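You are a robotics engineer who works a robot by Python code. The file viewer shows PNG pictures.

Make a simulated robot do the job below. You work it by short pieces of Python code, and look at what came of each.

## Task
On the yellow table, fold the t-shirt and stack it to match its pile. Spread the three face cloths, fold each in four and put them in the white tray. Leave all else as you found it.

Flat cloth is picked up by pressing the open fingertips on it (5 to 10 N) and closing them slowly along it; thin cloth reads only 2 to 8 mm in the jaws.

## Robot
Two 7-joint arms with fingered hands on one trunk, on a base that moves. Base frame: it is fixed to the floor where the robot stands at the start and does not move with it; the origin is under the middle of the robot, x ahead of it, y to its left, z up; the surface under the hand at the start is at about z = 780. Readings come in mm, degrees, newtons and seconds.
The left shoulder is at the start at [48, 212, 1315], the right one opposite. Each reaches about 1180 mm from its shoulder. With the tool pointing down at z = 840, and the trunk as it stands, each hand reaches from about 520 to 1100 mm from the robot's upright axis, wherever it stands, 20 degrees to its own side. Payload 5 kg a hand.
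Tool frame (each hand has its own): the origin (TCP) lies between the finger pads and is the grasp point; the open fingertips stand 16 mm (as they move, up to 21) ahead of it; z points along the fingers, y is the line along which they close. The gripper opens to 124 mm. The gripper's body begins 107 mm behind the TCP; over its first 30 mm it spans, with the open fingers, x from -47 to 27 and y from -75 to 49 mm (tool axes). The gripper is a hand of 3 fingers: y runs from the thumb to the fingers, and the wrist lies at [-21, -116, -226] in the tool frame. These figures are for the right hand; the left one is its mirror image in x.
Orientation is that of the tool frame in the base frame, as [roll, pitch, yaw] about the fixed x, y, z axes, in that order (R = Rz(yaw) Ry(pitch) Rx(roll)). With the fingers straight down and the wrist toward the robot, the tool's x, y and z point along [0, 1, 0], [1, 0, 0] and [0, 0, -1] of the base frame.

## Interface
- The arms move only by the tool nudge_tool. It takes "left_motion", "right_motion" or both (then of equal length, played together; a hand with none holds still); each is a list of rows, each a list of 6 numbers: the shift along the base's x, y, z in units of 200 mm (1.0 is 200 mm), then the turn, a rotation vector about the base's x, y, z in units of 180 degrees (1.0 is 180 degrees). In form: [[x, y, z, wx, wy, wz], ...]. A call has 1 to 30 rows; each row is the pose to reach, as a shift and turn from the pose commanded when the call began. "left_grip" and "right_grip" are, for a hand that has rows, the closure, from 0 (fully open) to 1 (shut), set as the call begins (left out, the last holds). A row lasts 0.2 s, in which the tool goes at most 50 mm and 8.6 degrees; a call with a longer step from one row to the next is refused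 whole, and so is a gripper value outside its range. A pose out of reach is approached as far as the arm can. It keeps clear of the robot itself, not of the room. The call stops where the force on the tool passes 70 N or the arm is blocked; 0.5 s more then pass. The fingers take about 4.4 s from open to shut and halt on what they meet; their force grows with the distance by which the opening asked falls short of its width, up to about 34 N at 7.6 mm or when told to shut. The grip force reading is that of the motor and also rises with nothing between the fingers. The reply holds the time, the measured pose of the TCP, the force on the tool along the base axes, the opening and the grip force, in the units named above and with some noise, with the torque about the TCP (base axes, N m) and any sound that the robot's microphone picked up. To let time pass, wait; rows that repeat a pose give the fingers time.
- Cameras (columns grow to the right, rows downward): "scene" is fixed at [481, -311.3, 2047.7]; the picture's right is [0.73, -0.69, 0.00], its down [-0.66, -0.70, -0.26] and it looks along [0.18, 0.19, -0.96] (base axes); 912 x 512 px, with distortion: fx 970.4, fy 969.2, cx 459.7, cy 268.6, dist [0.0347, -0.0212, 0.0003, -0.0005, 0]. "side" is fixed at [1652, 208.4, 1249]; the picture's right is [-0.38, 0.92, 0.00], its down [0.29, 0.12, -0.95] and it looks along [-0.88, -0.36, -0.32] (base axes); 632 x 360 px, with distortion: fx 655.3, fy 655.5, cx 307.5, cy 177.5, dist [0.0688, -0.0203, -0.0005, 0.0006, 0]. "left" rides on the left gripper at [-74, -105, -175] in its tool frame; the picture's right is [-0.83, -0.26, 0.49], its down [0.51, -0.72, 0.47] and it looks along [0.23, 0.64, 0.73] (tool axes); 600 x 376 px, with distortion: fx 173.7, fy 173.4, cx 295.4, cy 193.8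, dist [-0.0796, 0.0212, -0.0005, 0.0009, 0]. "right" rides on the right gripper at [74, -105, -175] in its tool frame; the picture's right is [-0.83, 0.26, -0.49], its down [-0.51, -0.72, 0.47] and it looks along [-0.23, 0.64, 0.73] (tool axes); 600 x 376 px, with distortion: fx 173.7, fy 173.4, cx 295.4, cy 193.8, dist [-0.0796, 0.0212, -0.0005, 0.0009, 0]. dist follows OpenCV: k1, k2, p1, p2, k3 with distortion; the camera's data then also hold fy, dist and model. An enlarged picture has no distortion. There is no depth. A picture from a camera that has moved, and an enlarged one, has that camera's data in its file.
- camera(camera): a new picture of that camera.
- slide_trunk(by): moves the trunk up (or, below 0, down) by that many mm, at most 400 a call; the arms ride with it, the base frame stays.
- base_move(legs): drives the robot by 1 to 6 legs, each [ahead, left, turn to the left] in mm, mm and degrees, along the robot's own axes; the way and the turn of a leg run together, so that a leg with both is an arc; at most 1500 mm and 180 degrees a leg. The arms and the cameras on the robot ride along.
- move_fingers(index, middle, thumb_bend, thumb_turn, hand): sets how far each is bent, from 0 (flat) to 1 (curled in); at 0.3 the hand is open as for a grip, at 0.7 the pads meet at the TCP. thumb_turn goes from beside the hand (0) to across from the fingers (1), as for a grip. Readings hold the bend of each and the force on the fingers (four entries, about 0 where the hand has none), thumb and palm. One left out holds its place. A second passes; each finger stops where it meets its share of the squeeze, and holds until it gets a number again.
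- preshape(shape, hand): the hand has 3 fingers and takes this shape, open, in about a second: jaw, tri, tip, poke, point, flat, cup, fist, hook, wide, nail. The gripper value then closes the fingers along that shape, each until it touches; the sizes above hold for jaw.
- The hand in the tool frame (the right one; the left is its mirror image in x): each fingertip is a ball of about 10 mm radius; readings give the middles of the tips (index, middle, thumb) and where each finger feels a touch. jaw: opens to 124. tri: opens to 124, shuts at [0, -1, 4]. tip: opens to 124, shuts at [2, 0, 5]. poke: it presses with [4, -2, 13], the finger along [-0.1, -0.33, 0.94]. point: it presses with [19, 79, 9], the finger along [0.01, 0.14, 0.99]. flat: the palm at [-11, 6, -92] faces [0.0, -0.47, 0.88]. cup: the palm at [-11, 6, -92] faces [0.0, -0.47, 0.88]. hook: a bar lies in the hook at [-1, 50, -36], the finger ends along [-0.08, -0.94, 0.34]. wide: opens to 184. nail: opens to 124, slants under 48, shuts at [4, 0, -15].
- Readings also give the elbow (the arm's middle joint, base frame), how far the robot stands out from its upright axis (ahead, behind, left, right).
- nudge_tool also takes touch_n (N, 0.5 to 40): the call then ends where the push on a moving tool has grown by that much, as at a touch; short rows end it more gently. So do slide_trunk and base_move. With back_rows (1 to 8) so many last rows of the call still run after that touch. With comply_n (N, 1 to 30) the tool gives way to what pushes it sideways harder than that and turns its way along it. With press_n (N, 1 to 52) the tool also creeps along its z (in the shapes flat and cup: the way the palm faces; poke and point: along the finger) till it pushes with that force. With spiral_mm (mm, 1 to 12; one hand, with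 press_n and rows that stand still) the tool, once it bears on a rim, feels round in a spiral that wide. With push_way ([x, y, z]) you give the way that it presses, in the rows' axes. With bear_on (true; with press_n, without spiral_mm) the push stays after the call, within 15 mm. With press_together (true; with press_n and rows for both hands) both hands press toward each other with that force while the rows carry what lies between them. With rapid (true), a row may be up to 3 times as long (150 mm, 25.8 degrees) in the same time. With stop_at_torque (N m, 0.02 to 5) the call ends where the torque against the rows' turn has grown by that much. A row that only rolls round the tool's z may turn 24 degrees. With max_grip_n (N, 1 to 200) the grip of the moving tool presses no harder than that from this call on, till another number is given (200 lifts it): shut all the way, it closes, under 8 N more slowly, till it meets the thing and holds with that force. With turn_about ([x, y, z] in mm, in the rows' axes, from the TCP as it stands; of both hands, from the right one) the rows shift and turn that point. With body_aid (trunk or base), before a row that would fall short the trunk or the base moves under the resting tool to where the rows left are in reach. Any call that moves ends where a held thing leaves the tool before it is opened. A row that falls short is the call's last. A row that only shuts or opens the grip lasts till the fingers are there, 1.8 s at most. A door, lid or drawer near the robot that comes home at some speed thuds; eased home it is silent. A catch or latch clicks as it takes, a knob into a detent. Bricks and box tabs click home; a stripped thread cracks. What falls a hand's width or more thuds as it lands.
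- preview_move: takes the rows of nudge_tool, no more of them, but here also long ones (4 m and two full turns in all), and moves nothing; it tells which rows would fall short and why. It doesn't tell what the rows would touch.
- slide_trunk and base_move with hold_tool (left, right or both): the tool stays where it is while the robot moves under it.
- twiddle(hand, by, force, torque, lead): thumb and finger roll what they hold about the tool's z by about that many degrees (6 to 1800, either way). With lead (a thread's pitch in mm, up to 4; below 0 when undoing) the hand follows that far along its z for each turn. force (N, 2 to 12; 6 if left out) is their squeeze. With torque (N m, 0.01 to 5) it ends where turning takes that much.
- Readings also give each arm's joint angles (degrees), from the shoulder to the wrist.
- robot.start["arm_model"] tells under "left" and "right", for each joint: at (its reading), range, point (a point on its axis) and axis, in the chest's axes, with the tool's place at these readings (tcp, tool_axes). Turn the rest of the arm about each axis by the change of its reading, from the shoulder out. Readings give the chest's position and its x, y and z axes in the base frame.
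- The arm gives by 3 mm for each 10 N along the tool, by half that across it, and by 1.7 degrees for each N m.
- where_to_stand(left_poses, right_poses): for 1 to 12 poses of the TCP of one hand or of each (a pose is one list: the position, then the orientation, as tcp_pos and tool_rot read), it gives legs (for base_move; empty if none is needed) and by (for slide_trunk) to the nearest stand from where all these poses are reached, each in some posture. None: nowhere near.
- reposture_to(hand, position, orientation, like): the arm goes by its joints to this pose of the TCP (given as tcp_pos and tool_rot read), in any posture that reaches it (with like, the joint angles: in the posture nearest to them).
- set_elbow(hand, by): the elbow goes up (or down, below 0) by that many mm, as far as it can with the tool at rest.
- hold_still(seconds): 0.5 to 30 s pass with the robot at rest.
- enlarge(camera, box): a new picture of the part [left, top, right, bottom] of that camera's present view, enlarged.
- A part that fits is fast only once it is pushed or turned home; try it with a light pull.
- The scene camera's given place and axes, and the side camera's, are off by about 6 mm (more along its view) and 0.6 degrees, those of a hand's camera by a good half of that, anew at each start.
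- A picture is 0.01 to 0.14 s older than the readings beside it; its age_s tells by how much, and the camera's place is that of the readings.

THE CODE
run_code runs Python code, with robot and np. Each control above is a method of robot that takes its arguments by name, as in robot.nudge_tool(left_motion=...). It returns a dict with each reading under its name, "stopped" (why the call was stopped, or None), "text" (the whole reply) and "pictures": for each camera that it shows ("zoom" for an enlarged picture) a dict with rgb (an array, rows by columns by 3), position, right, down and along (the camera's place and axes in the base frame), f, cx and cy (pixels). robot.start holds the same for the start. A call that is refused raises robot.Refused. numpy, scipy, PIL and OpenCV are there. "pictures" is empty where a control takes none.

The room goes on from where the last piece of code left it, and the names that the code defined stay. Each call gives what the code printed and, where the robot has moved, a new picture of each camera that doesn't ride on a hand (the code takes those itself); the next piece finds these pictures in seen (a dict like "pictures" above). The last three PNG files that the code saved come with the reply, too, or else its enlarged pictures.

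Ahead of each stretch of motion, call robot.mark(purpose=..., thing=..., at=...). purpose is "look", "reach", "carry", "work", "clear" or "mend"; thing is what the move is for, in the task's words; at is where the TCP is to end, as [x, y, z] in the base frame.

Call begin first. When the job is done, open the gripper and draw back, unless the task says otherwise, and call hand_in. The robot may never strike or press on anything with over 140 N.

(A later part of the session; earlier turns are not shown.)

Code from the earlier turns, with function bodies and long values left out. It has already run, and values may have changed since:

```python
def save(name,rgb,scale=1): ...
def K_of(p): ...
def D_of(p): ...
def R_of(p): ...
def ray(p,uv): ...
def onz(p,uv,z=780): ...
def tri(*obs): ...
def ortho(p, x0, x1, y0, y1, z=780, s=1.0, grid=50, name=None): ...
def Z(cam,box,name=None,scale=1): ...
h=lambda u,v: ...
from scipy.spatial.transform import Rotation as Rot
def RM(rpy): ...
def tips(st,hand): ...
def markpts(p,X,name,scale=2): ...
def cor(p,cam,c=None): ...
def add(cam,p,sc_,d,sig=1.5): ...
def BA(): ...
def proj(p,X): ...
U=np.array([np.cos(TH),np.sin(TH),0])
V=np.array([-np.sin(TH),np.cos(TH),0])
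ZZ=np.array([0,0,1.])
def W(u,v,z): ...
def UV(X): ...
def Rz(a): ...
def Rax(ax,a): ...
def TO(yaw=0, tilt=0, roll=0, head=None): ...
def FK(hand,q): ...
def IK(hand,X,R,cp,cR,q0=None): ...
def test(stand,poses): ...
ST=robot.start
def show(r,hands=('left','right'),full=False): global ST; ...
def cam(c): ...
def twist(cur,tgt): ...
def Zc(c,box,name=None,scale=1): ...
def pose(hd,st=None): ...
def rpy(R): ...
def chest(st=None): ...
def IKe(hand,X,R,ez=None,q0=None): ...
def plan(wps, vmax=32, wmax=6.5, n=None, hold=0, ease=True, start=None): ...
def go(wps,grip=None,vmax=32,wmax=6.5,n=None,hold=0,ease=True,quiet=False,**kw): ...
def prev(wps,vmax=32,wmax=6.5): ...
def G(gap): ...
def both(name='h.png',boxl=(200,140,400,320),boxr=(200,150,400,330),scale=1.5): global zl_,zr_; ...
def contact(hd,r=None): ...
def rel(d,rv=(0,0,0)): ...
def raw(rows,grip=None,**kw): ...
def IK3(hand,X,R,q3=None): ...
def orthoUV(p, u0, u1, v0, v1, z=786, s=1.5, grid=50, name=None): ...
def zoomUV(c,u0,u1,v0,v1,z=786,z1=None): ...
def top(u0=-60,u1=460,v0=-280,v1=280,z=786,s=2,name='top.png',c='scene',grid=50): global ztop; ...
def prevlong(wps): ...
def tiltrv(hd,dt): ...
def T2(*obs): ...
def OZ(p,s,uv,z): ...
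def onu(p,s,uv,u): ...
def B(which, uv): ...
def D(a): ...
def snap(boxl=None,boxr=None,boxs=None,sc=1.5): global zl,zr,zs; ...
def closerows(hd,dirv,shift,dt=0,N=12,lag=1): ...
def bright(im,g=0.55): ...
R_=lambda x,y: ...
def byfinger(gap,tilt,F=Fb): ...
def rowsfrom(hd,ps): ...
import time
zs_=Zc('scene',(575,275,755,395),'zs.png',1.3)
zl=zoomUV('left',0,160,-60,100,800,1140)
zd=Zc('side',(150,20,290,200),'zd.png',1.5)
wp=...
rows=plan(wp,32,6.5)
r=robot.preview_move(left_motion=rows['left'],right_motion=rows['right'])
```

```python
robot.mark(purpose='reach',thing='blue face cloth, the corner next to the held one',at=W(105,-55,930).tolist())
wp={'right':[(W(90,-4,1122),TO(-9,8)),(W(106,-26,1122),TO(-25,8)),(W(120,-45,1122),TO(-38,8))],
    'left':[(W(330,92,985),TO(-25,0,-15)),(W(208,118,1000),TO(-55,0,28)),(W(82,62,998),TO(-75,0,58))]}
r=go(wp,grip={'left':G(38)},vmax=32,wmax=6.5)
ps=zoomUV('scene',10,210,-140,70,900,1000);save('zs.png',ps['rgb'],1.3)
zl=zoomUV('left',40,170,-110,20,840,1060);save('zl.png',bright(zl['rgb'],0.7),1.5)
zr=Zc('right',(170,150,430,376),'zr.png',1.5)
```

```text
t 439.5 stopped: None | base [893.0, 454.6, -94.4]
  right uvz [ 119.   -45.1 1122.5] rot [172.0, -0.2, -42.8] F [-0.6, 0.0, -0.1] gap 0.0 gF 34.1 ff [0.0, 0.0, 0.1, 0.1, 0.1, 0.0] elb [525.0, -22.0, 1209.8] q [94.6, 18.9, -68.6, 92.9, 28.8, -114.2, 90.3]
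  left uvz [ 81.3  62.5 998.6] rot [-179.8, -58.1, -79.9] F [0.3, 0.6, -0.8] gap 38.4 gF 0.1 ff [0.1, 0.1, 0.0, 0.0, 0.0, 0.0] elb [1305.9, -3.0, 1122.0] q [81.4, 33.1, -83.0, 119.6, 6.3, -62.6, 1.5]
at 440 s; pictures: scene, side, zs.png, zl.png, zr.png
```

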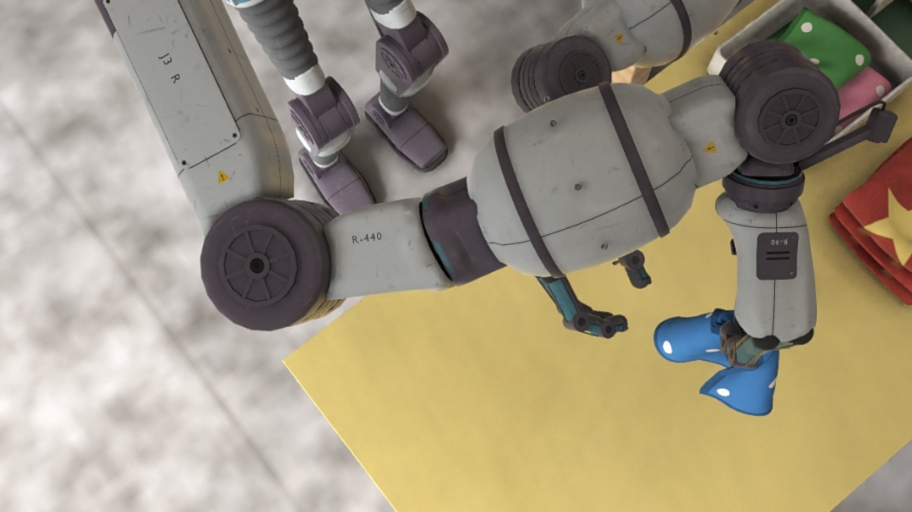

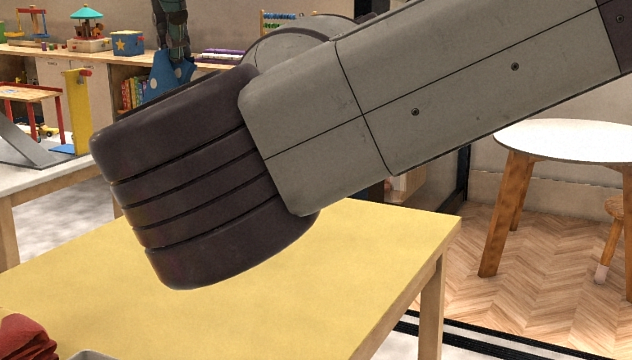

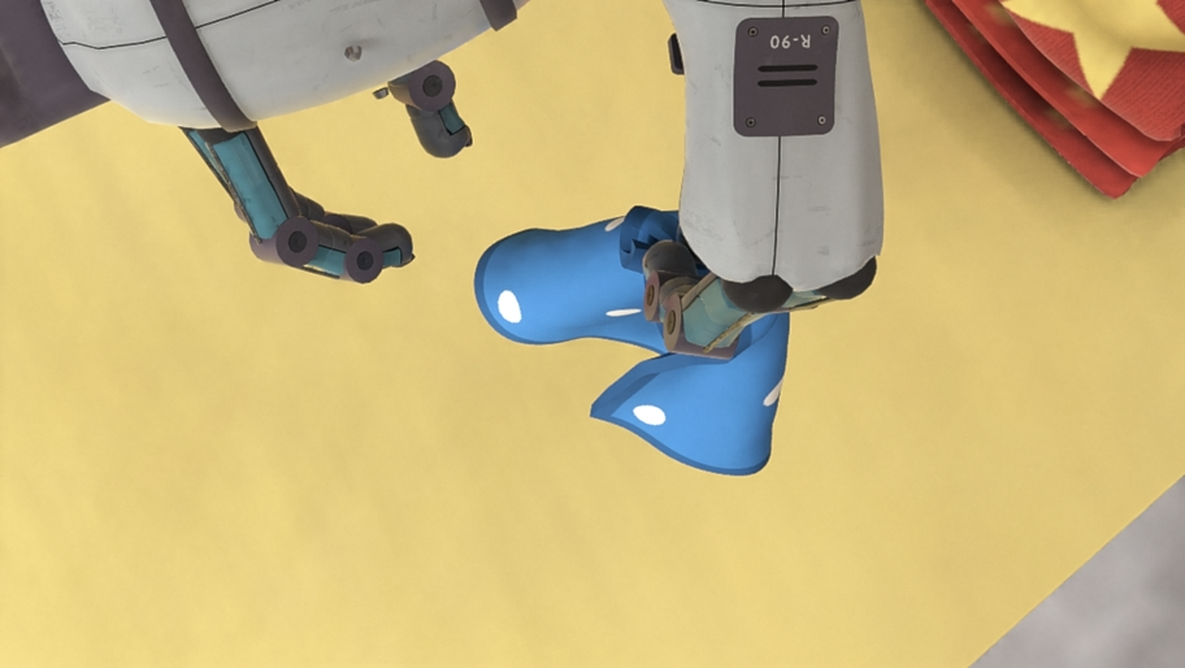

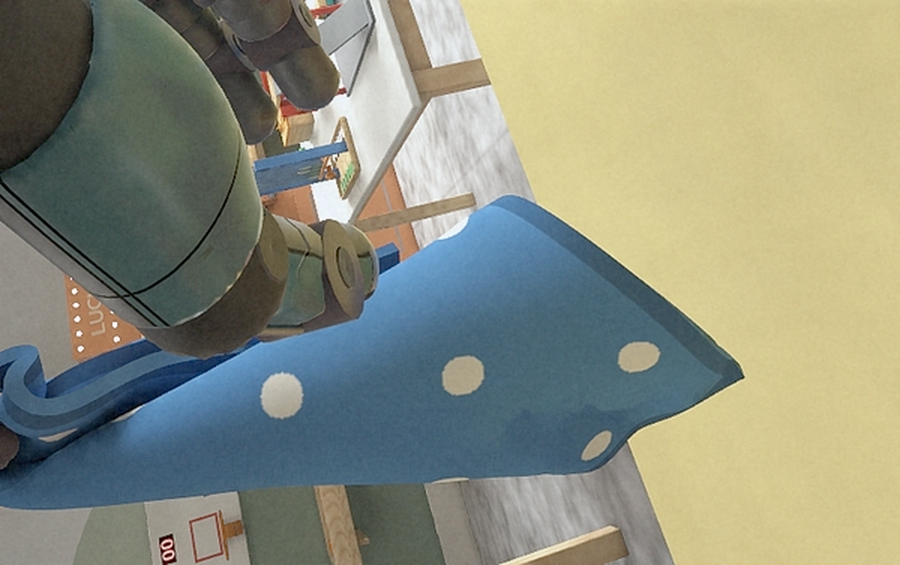

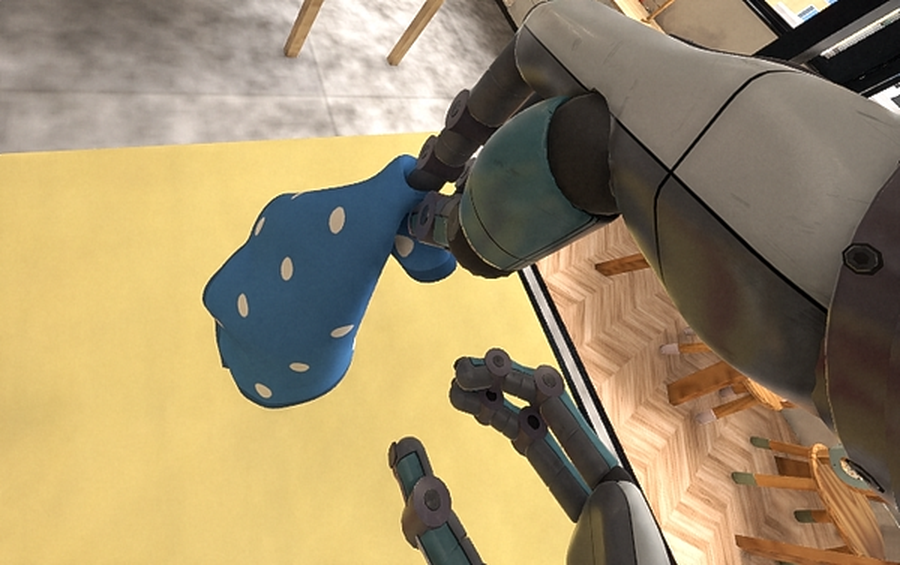

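```python
ps=Zc('scene',(640,310,800,425),'zs.png',1.3)
zl2=zoomUV('left',70,110,-80,-40,900,975);save('zl.png',bright(zl2['rgb'],0.7),1.5)
zl=zoomUV('left',40,170,-110,20,840,1130);save('zl0.png',bright(zl['rgb'],0.6),1.5)
```

```text
at 445 s; pictures: zs.png, zl.png, zl0.png
```

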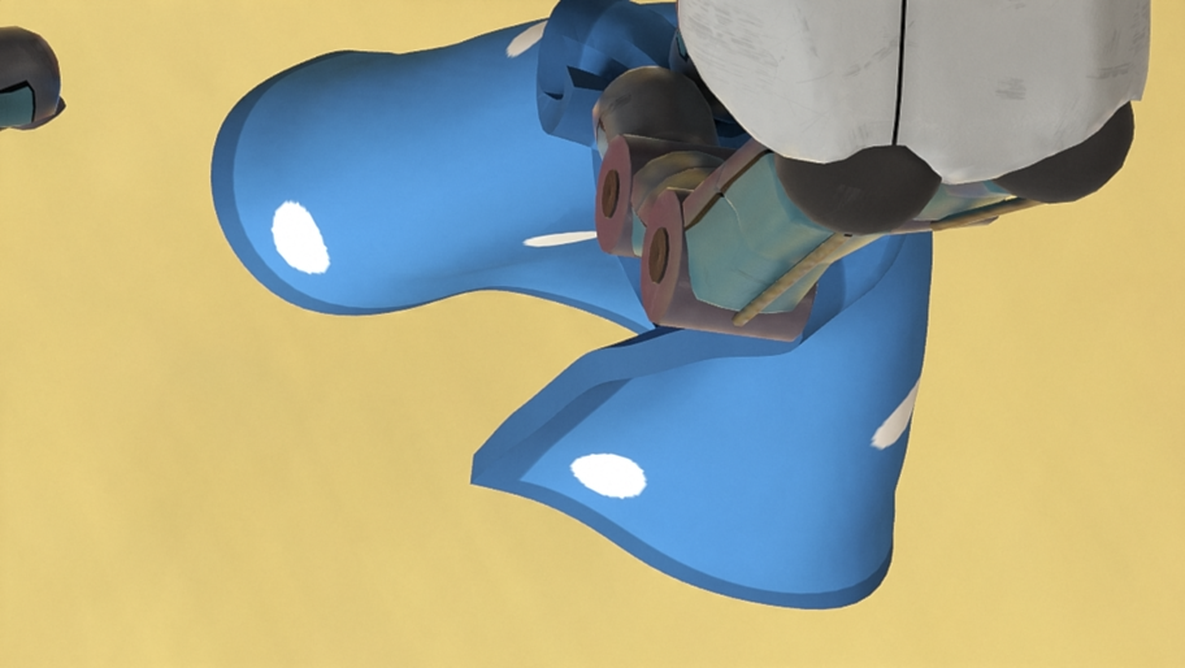

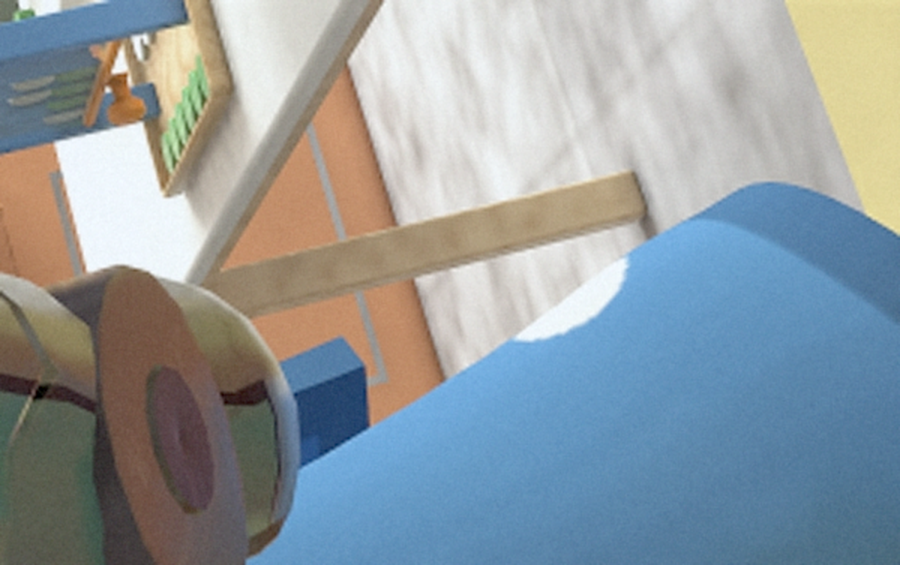

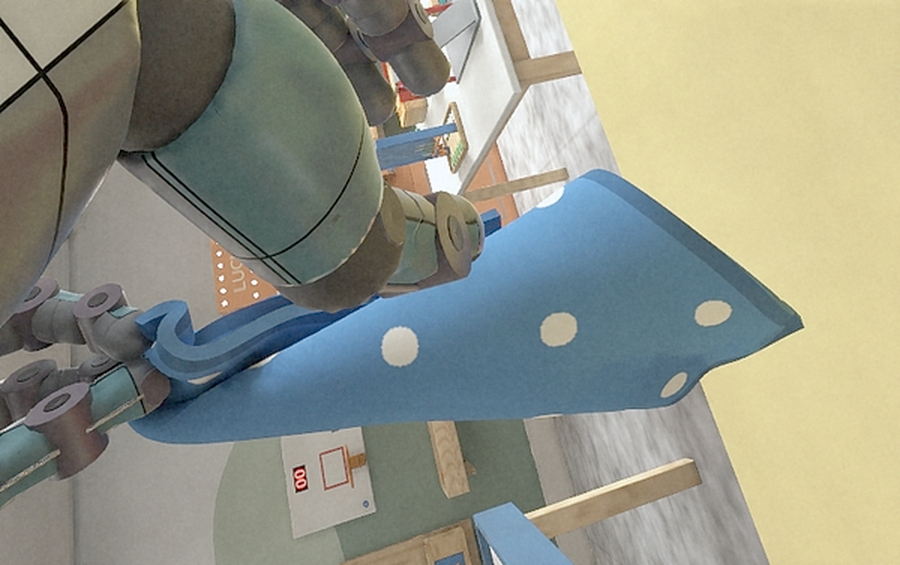

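```python
print('outer tip',T2((ps,1.3,(472,483)),(zl2,1.5,(342,337))))
print('inner tip',T2((ps,1.3,(473,455)),(zl2,1.5,(362,362))))
print('lobeC dot',T2((ps,1.3,(300,237)),(zl2,1.5,(575,292))))
print('lobeC apex',T2((ps,1.3,(212,190)),(zl2,1.5,(770,182))))
for z in (895,905,915,925,935,945): print(z,'dot',OZ(ps,1.3,(609,475),z),'hem2',OZ(ps,1.3,(600,350),z+60),'farlobe',OZ(ps,1.3,(860,600),z-30),'hemlow',OZ(ps,1.3,(680,578),z-25),'inwall',OZ(ps,1.3,(490,290),z),OZ(ps,1.3,(640,328),z))
print(tips(ST,'left'),[UV(t).round(0) for t in tips(ST,'left')])
```

```text
outer tip (array([ 91., -67., 948.]), [0.8, 0.8])
inner tip (array([ 95., -63., 948.]), [0.8, 0.8])
lobeC dot (array([101., -10., 936.]), [0.5, 0.5])
lobeC apex (array([ 98.,   9., 918.]), [0.2, 0.2])
895 dot [128. -85. 895.] hem2 [125. -63. 955.] farlobe [ 159. -139.  865.] hemlow [ 132. -111.  870.] inwall [135. -42. 895.] [153. -67. 895.]
905 dot [125. -85. 905.] hem2 [122. -63. 965.] farlobe [ 156. -138.  875.] hemlow [ 129. -111.  880.] inwall [132. -42. 905.] [150. -67. 905.]
915 dot [122. -84. 915.] hem2 [119. -63. 975.] farlobe [ 153. -137.  885.] hemlow [ 126. -110.  890.] inwall [129. -41. 915.] [147. -66. 915.]
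925 dot [119. -84. 925.] hem2 [116. -62. 985.] farlobe [ 150. -136.  895.] hemlow [ 123. -109.  900.] inwall [126. -41. 925.] [144. -66. 925.]
935 dot [116. -83. 935.] hem2 [113. -62. 995.] farlobe [ 147. -135.  905.] hemlow [ 120. -109.  910.] inwall [122. -41. 935.] [141. -66. 935.]
945 dot [113. -83. 945.] hem2 [ 110.  -62. 1005.] farlobe [ 143. -134.  915.] hemlow [ 117. -108.  920.] inwall [119. -41. 945.] [137. -65. 945.]
[[ 756.3 -249.7  989.5]
 [ 757.3 -262.1 1009.3]
 [ 814.1 -241.2  997.1]] [array([ 54.,  55., 989.]), array([  56.,   43., 1009.]), array([111.,  68., 997.])]
at 445 s; pictures: none, as the robot has not moved
```

```python
for z in (965,972,980): print(OZ(ps,1.3,(609,475),z))
Rg=TO(-48,10,62);Xg=W(104,-82,972)
print('z',UV(Xg+100*Rg[:,2])-UV(Xg),'y',UV(Xg+100*Rg[:,1])-UV(Xg),'x',UV(Xg+100*Rg[:,0])-UV(Xg))
IK3('left',Xg,Rg);IK3('left',Xg-48*Rg[:,2],Rg)
wp={'left':[(W(48,0,998),TO(-60,6,61)),(Xg-48*Rg[:,2]+3*Rg[:,1],Rg)]}
print(UV(wp['left'][-1][0]))
rows=plan(wp,22,5);print(len(rows['left']))
```

```text
[107. -82. 965.]
[105. -82. 972.]
[102. -81. 980.]
z [ 53.  -71.1 -46.2] y [-73.2 -65.9  17.4] x [ 42.8 -24.6  87. ]
left  err 0.0 q [ 81.  21. -83.  95. -11. -72.  22.] elbow [ 489.  314. 1100.] bulge [ 251.  219. 1085.] wrist [  78.  149. 1075.]
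left  err 0.0 q [ 81.  20. -83. 100. -10. -77.  21.] elbow [ 478.  310. 1101.] bulge [ 231.  237. 1099.] wrist [  53.  183. 1097.]
[ 76.4 -49.9 994.7]
8
at 445 s; pictures: none, as the robot has not moved
```

```python
Rg=TO(-43,10,62);Xg=W(104,-82,972)
wp={'left':[(W(46,0,998),TO(-57,6,61)),(Xg-50*Rg[:,2]+3*Rg[:,1],Rg)]}
r=go(wp,grip={'left':G(33)},vmax=22,wmax=5)
ps=Zc('scene',(620,305,800,425),'zs.png',1.3)
zl=zoomUV('left',60,140,-110,-20,910,1040);save('zl.png',bright(zl['rgb'],0.7),1.5)
print([UV(t).round(0) for t in tips(ST,'left')])
```

```text
t 451.6 stopped: None | base [893.0, 454.6, -94.4]
  left uvz [ 72.8 -50.9 995.8] rot [159.6, -60.5, -30.1] F [0.3, 0.7, -0.9] gap 34.0 gF 0.1 ff [0.0, 0.1, 0.0, 0.0, 0.0, 0.0] elb [1171.1, -22.9, 1075.1] q [77.6, 15.9, -78.1, 96.8, -13.5, -81.3, 17.5]
[array([ 54., -71., 990.]), array([  65.,  -76., 1012.]), array([ 93., -34., 990.])]
at 452 s; pictures: scene, side, zs.png, zl.png
```

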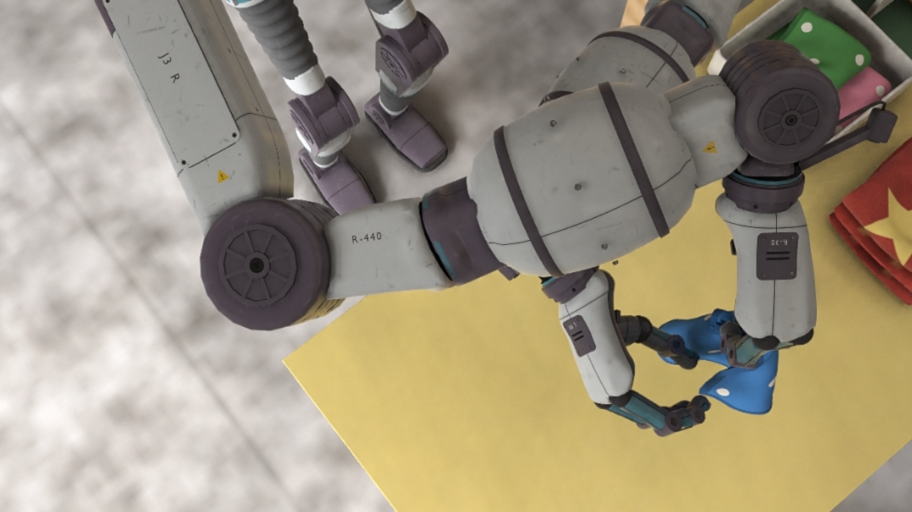

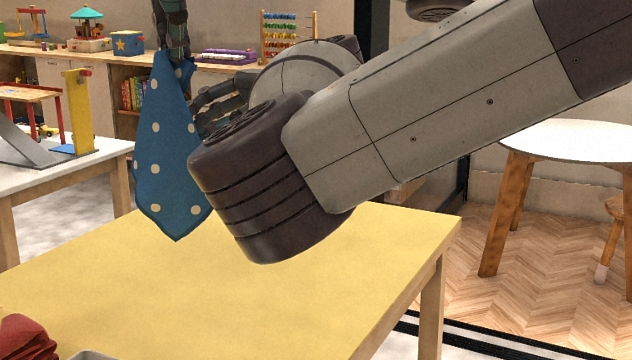

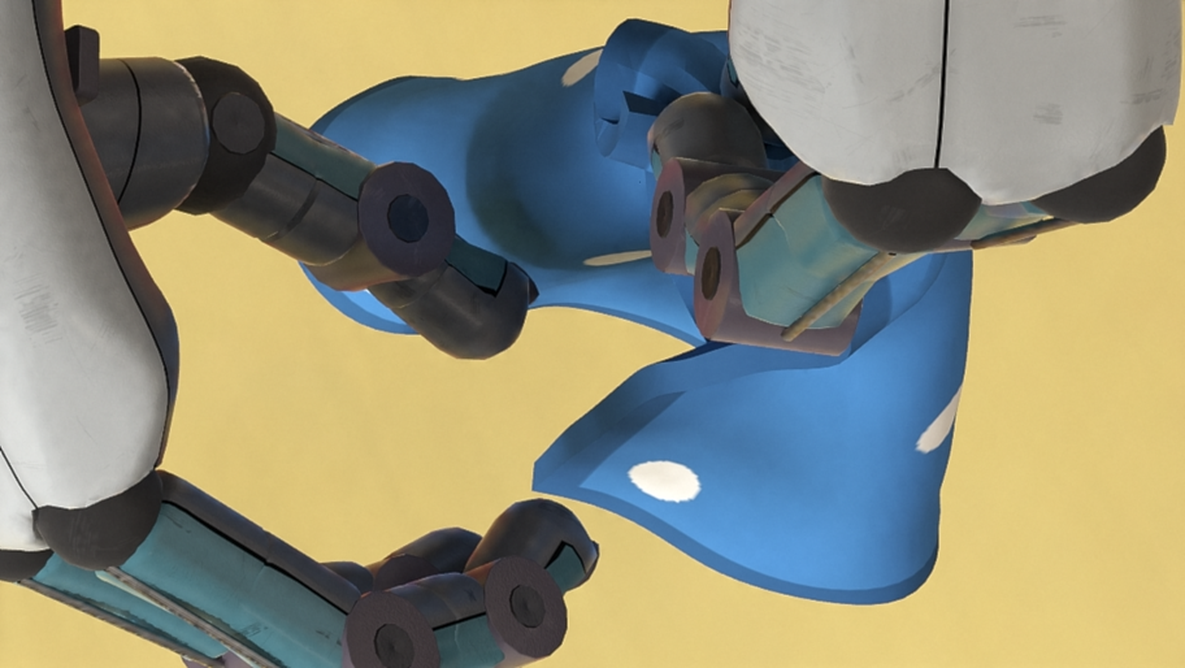

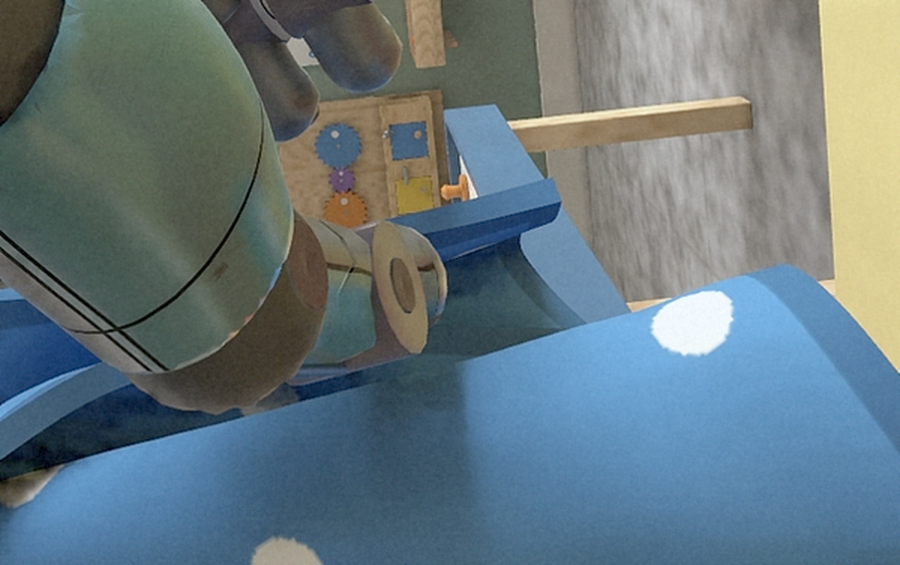

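```python
print('outer tip',T2((ps,1.3,(533,490)),(zl,1.5,(555,180))))
print('inner tip',T2((ps,1.3,(535,463)),(zl,1.5,(560,205))))
print('middle ball',T2((ps,1.3,(537,553)),(zl,1.5,(272,95))),'index',T2((ps,1.3,(447,582)),(zl,1.5,(350,42))),'thumb',OZ(ps,1.3,(475,303),990))
for z in (960,968,976): print('dot',OZ(ps,1.3,(664,481),z))
print('hem2',T2((ps,1.3,(600,400)),(zl,1.5,(400,228))),T2((ps,1.3,(630,375)),(zl,1.5,(320,245))))
```

```text
outer tip (array([ 90., -67., 947.]), [0.2, 0.2])
inner tip (array([ 95., -63., 948.]), [0.5, 0.5])
middle ball (array([  65.,  -74., 1011.]), [0.0, 0.0]) index (array([ 53., -68., 991.]), [0.2, 0.2]) thumb [ 95. -31. 990.]
dot [108. -82. 960.]
dot [106. -82. 968.]
dot [104. -81. 976.]
hem2 (array([ 99., -62., 985.]), [3.1, 3.1]) (array([ 101.,  -62., 1004.]), [3.4, 3.4])
at 452 s; pictures: none, as the robot has not moved
```

```python
Xg=W(104,-83,971)
r=go({'left':[(Xg,Rg)]},vmax=14)
ps=Zc('scene',(620,305,800,425),'zs.png',1.3)
zl=zoomUV('left',70,140,-115,-40,920,1030);save('zl.png',bright(zl['rgb'],0.7),1.5)
print([UV(t).round(0) for t in tips(ST,'left')])
```

```text
t 457.8 stopped: None | base [893.0, 454.6, -94.4]
  left uvz [103.7 -83.7 970.5] rot [158.8, -60.0, -29.4] F [0.3, 0.7, -0.7] gap 34.0 gF 0.1 ff [0.0, 0.1, 0.0, 0.1, 0.0, 0.0] elb [1189.0, -19.2, 1074.1] q [77.2, 18.1, -78.1, 93.0, -13.8, -75.4, 19.6]
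[array([  85., -104.,  965.]), array([  96., -109.,  987.]), array([124., -66., 964.])]
at 458 s; pictures: scene, side, zs.png, zl.png
```

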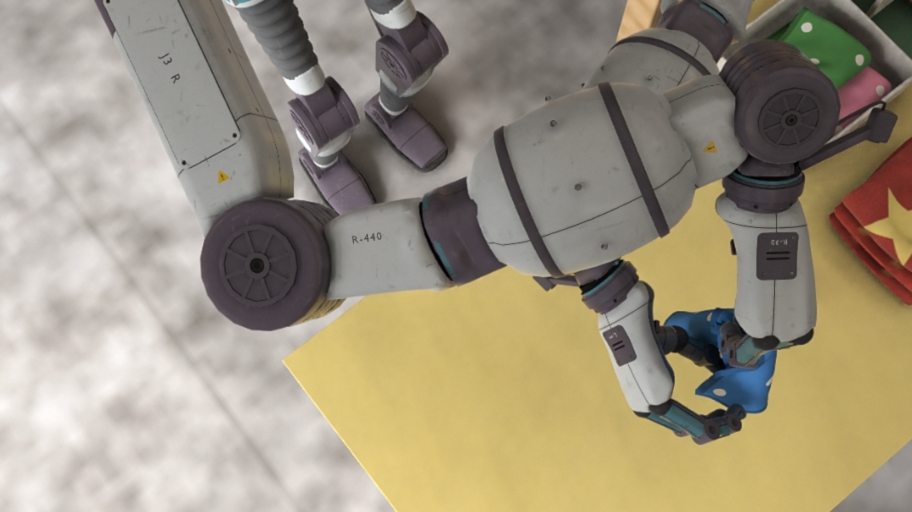

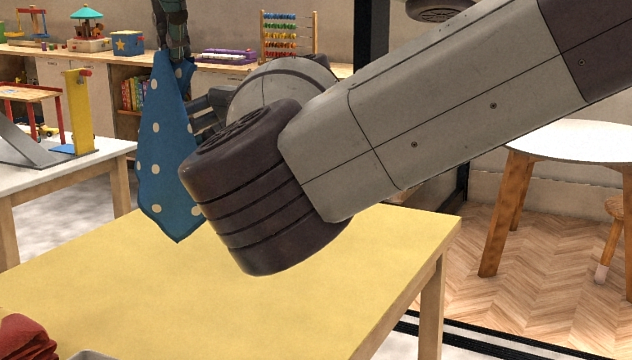

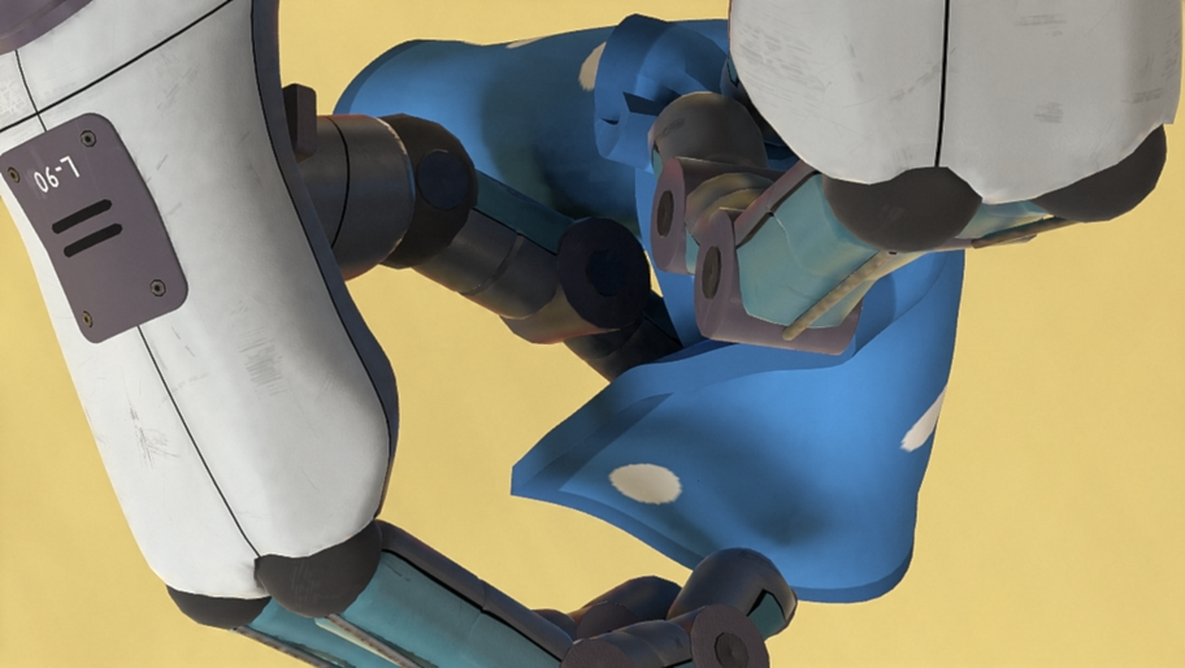

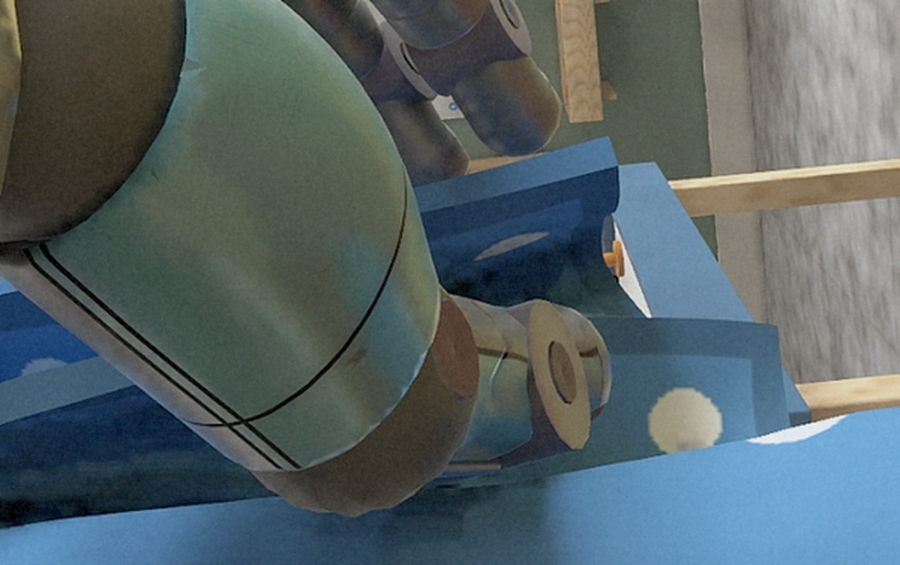

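```python
X,R=pose('left')
for nm,a,b in (('tip',(511,494),(610,137)),('dot',(645,483),(511,232))):
    p,e=T2((ps,1.3,a),(zl,1.5,b));print(nm,p,e,(R.T@(W(*p)-X)).round(0))
for u in (130,140,150,160): 
    p=onu(zl,1.5,(685,422),u);q=onu(zl,1.5,(620,318),u);print(p,q,(R.T@(W(*q)-X)).round(0))
```

```text
tip [ 86. -65. 949.] [0.1, 0.1] [-31.  -5. -13.]
dot [104. -79. 967.] [1.0, 1.0] [-4. -4. -1.]
[130. -47. 942.] [130. -94. 947.] [ -6. -14.  33.]
[140. -67. 939.] [ 140. -119.  945.] [ 2. -4. 57.]
[150. -87. 937.] [ 150. -145.  943.] [10.  8. 81.]
[ 160. -107.  934.] [ 160. -170.  941.] [ 18.  19. 104.]
at 458 s; pictures: none, as the robot has not moved
```

```python
d=-4*R[:,2]-2*R[:,0]-1*R[:,1]
r=raw({'left':[rel(d*0.6)]+[rel(d)]*6},grip={'left':1})
ps=Zc('scene',(620,305,800,425),'zs.png',1.3)
zl=zoomUV('left',70,140,-115,-40,920,1030);save('zl.png',bright(zl['rgb'],0.7),1.5)
```

```text
t 464.2 stopped: None | base [893.0, 454.6, -94.4]
  left uvz [100.8 -79.8 970.7] rot [158.8, -60.0, -29.4] F [0.5, 0.6, -0.9] gap 0.0 gF 0.0 ff [0.0, 0.0, 0.0, 0.0, 0.1, 0.1] elb [1187.9, -18.1, 1071.9] q [77.0, 18.0, -78.1, 93.4, -14.0, -75.9, 19.6]
at 465 s; pictures: scene, side, zs.png, zl.png
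```

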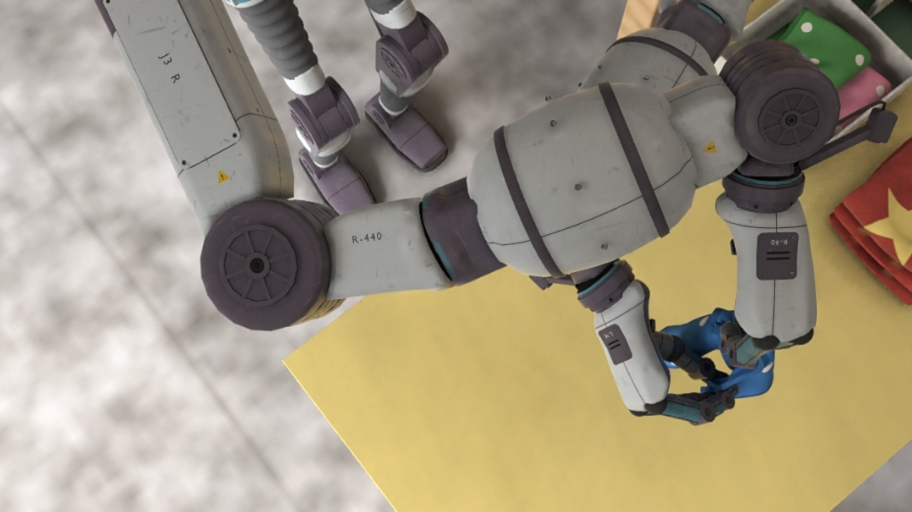

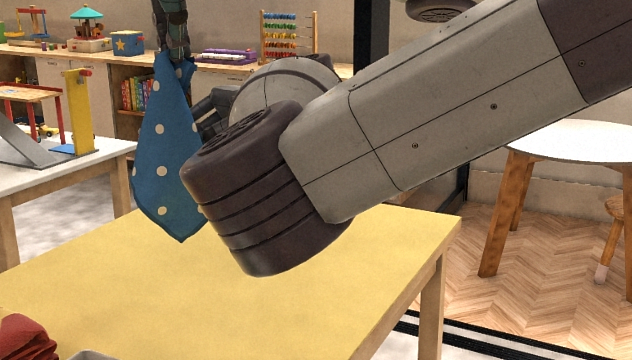

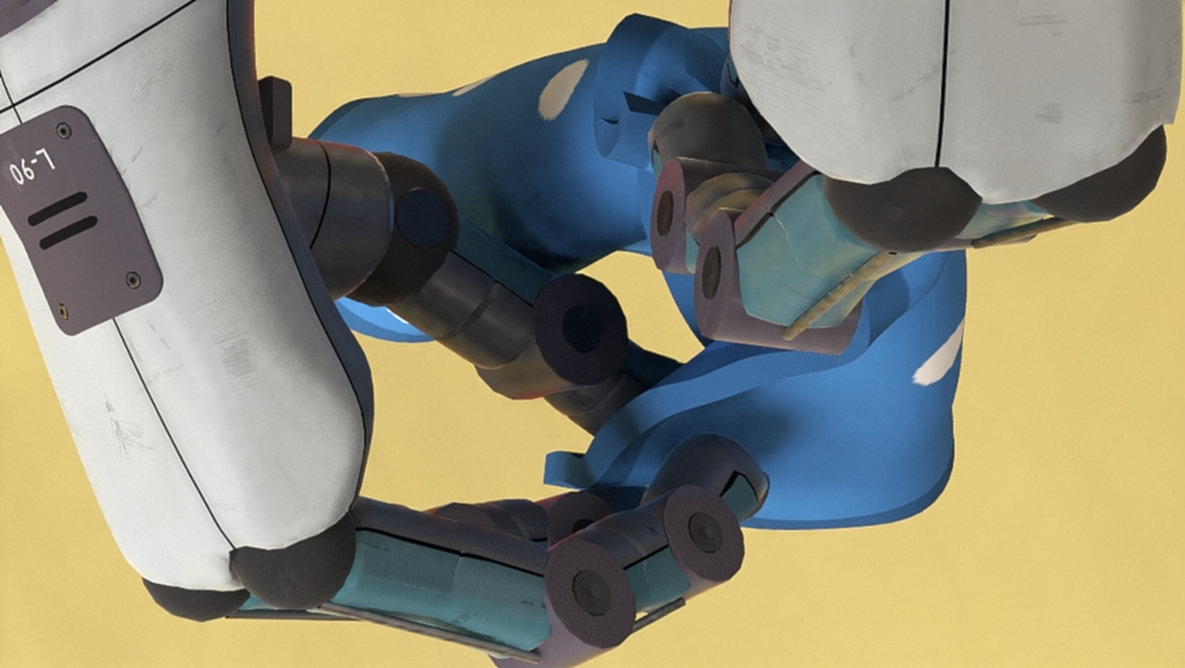

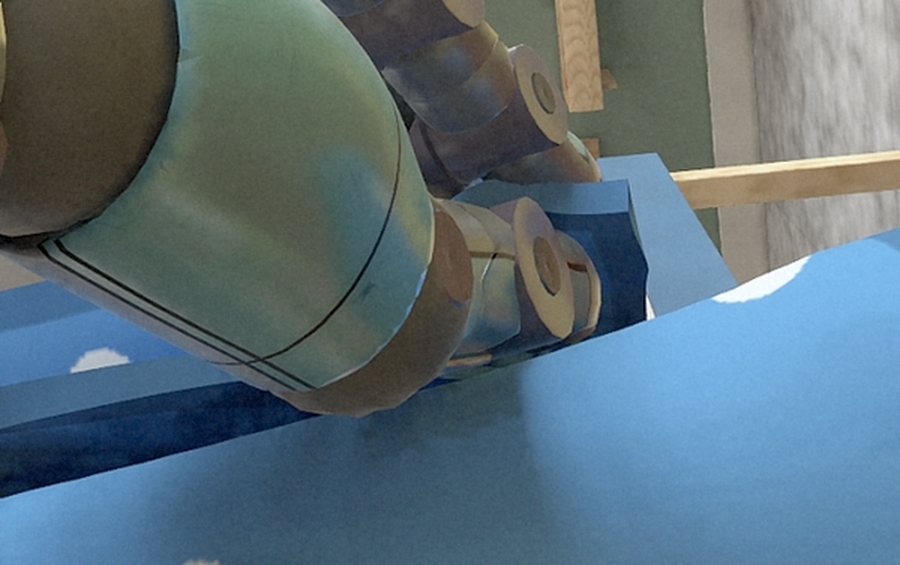

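```python
from scipy.spatial import cKDTree
import scipy.sparse as sp
from PIL import Image, ImageDraw
class Cloth:
    def __init__(s,lb=28,L=255,N=18,shear=0.3):
        s.N=N;s.h=h=L/(N-1);s.L=L
        a,b=np.meshgrid(np.arange(N),np.arange(N),indexing='ij');s.ab=np.c_[a.ravel(),b.ravel()]*h  # a along hem2 from B, b along hem1
        I=np.arange(N*N).reshape(N,N);s.I=I
        E=[np.c_[I[:-1].ravel(),I[1:].ravel()],np.c_[I[:,:-1].ravel(),I[:,1:].ravel()],np.c_[I[:-1,:-1].ravel(),I[1:,1:].ravel()],np.c_[I[1:,:-1].ravel(),I[:-1,1:].ravel()]]
        ks=1.2e6;s.k=np.concatenate([np.full(len(e),ks*w) for e,w in zip(E,(1,1,shear,shear))]);E=np.vstack(E)
        s.l0=np.linalg.norm(s.ab[E[:,0]]-s.ab[E[:,1]],axis=1);n=len(E)
        s.Dm=sp.csr_matrix((np.r_[np.ones(n),-np.ones(n)],(np.r_[np.arange(n),np.arange(n)],np.r_[E[:,1],E[:,0]])),shape=(n,N*N));s.Dt=s.Dm.T.tocsr()
        d1=sp.diags([-1,1],[0,1],shape=(N-1,N));d2=sp.diags([1,-2,1],[0,1,2],shape=(N-2,N));e=sp.eye(N)
        A=sp.vstack([sp.kron(d2,e),sp.kron(e,d2),np.sqrt(2)*sp.kron(d1,d1)]);s.Kb=(A.T@A).tocsr()*(9810*lb**3/h**4)
        s.pins={};s.v=np.zeros((N*N,3));s.damp=9
    def step(s,T,posefn,dt=4e-4):
        n=int(T/dt);x=s.x;v=s.v
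        for k in range(n):
            if k%20==0:
                pr=cKDTree(x).query_pairs(s.h*1.25,output_type='ndarray');pr=pr[np.linalg.norm(s.ab[pr[:,0]]-s.ab[pr[:,1]],axis=1)>2.3*s.h]
                P=posefn(min(1,(k+20)/n));tg={hd:(idx,(P[hd][0]+loc@P[hd][1].T-x[idx])/(20*dt)) for hd,(idx,loc) in s.pins.items()}
            d=s.Dm@x;l=np.sqrt((d*d).sum(1));dv=((s.Dm@v)*d).sum(1)/l
            f=-(s.Dt@(d*((s.k*(l-s.l0)+s.k*1e-4*dv)/l)[:,None]))-s.Kb@x
            f[:,2]-=9810
            if len(pr):
                q=x[pr[:,0]]-x[pr[:,1]];ql=np.linalg.norm(q,axis=1)+1e-6;pen=np.maximum(0,s.h*0.95-ql);g=q*(4e4*pen/ql)[:,None]
                np.add.at(f,pr[:,0],g);np.add.at(f,pr[:,1],-g)
            pen=783-x[:,2];m=pen>0
            if m.any():
                fn=1e5*pen[m];f[m,2]+=fn-100*v[m,2];vt=v[m,:2];f[m,:2]-=0.7*fn[:,None]*vt/(np.linalg.norm(vt,axis=1)[:,None]+15)
            v+=dt*(f-s.damp*v)
            for hd,(idx,vv) in tg.items(): v[idx]=vv
            x+=dt*v
    def corners(s):
        I=s.I;return dict(B=(I[0,0],I[2,0],I[0,2]),D=(I[-1,0],I[-3,0],I[-1,2]),A=(I[-1,-1],I[-1,-3],I[-3,-1]),C=(I[0,-1],I[0,-3],I[2,-1]))
def th(d): return np.degrees(np.arctan2(d@U,-(d@V)))%360
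def drawC(c,cen,size=330,sc=1.0):
    ims=[];I=c.I
    for ex,ey,ez in ((-U,V,ZZ),(-U,-ZZ,V)):
        im=Image.new('RGB',(size,size+40),'white');dr=ImageDraw.Draw(im);X=c.x-cen
        px=np.c_[X@ex*sc+size/2,X@ey*sc+size/2+20];dep=X@ez
        Q=np.c_[I[:-1,:-1].ravel(),I[1:,:-1].ravel(),I[1:,1:].ravel(),I[:-1,1:].ravel()]
        for q in Q[np.argsort(dep[Q].mean(1))]:
            nrm=np.cross(X[q[3]]-X[q[1]],X[q[2]]-X[q[0]]);nrm/=np.linalg.norm(nrm);k=nrm@ez;g=0.55+0.45*abs(k)
            dr.polygon([tuple(p) for p in px[q]],fill=(int(90*g),int(150*g),int(255*g)) if k>0 else (int(255*g),int(170*g),int(80*g)))
        dr.line([tuple(p) for p in px[I[:,0]]],fill='red',width=2)
        for nm,(i,_,_) in c.corners().items(): dr.text(tuple(px[i]),nm,fill='black')
        ims.append(np.array(im))
    return np.vstack(ims)
def rep(c):
    for nm,(i,j,k) in c.corners().items():
        d=2*c.x[i]-c.x[j]-c.x[k];print('  ',nm,UV(c.x[i]).round(0),'tipdir',round(th(d)),end=';')
    print()
def interp(wps):
    def f(t):
        out={}
        for hd,w in wps.items():
            s=t*(len(w)-1);i=min(int(s),len(w)-2);a=s-i
            out[hd]=(w[i][0]*(1-a)+w[i+1][0]*a,Rot.from_rotvec(a*Rot.from_matrix(w[i+1][1]@w[i][1].T).as_rotvec()).as_matrix()@w[i][1])
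        return out
    return f
def mk(lb,inc,shear=0.3):
    c=Cloth(lb,shear=shear);loc=np.outer(c.ab[:,0]-42,[1,0,0])+np.outer(c.ab[:,1]-10,[0,-np.cos(np.radians(inc)),np.sin(np.radians(inc))])+[0,0,8]
    P=(W(80,10,1122),TO(0,8));c.x=P[0]+loc@P[1].T;idx=np.where((abs(c.ab[:,0]-42)<14)&(c.ab[:,1]<20))[0];c.pins['right']=(idx,loc[idx])
    c.step(2.0,interp({'right':[P,P]}));return c
t0=time.time();out=[]
for lb,inc in ((22,20),(28,20),(35,20),(28,60)):
    c=mk(lb,inc);print(lb,inc,end='');rep(c);out.append(drawC(c,W(80,10,970)))
print(time.time()-t0);save('sim.png',np.hstack(out))
```

```text
22 20   B [  39.    3. 1125.] tipdir 279;   D [ -2.  -1. 929.] tipdir 236;   A [139.  19. 792.] tipdir 30;   C [ 36.   1. 874.] tipdir 343;
28 20   B [  40.    5. 1128.] tipdir 299;   D [ -8. -23. 932.] tipdir 255;   A [158.  20. 796.] tipdir 73;   C [  7.  12. 882.] tipdir 318;
35 20   B [  40.    5. 1129.] tipdir 306;   D [ 20. -89. 945.] tipdir 297;   A [159.  33. 796.] tipdir 85;   C [-21.  31. 893.] tipdir 300;
28 60   B [  39.   10. 1126.] tipdir 261;   D [-15. -14. 947.] tipdir 241;   A [152. -18. 796.] tipdir 38;   C [ 21.  19. 872.] tipdir 309;
2.462050199508667
at 465 s; pictures: sim.png
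```

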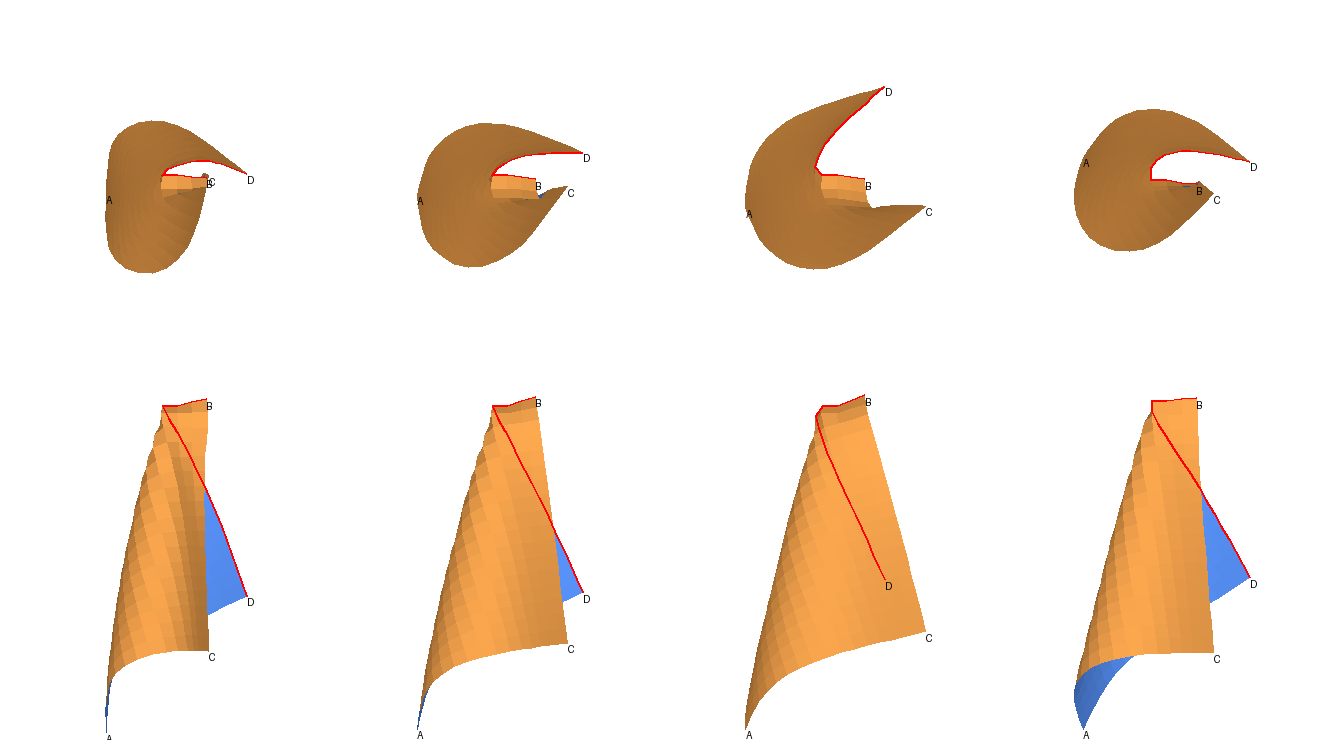

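```python
zl=zoomUV('left',90,190,-110,20,800,960);save('zl.png',bright(zl['rgb'],0.7),1.5)
zd=Zc('side',(110,35,250,255),'zd.png',1.8)
zr=Zc('right',(170,150,430,376),'zr.png',1.5)
```

```text
at 470 s; pictures: zl.png, zd.png, zr.png
```

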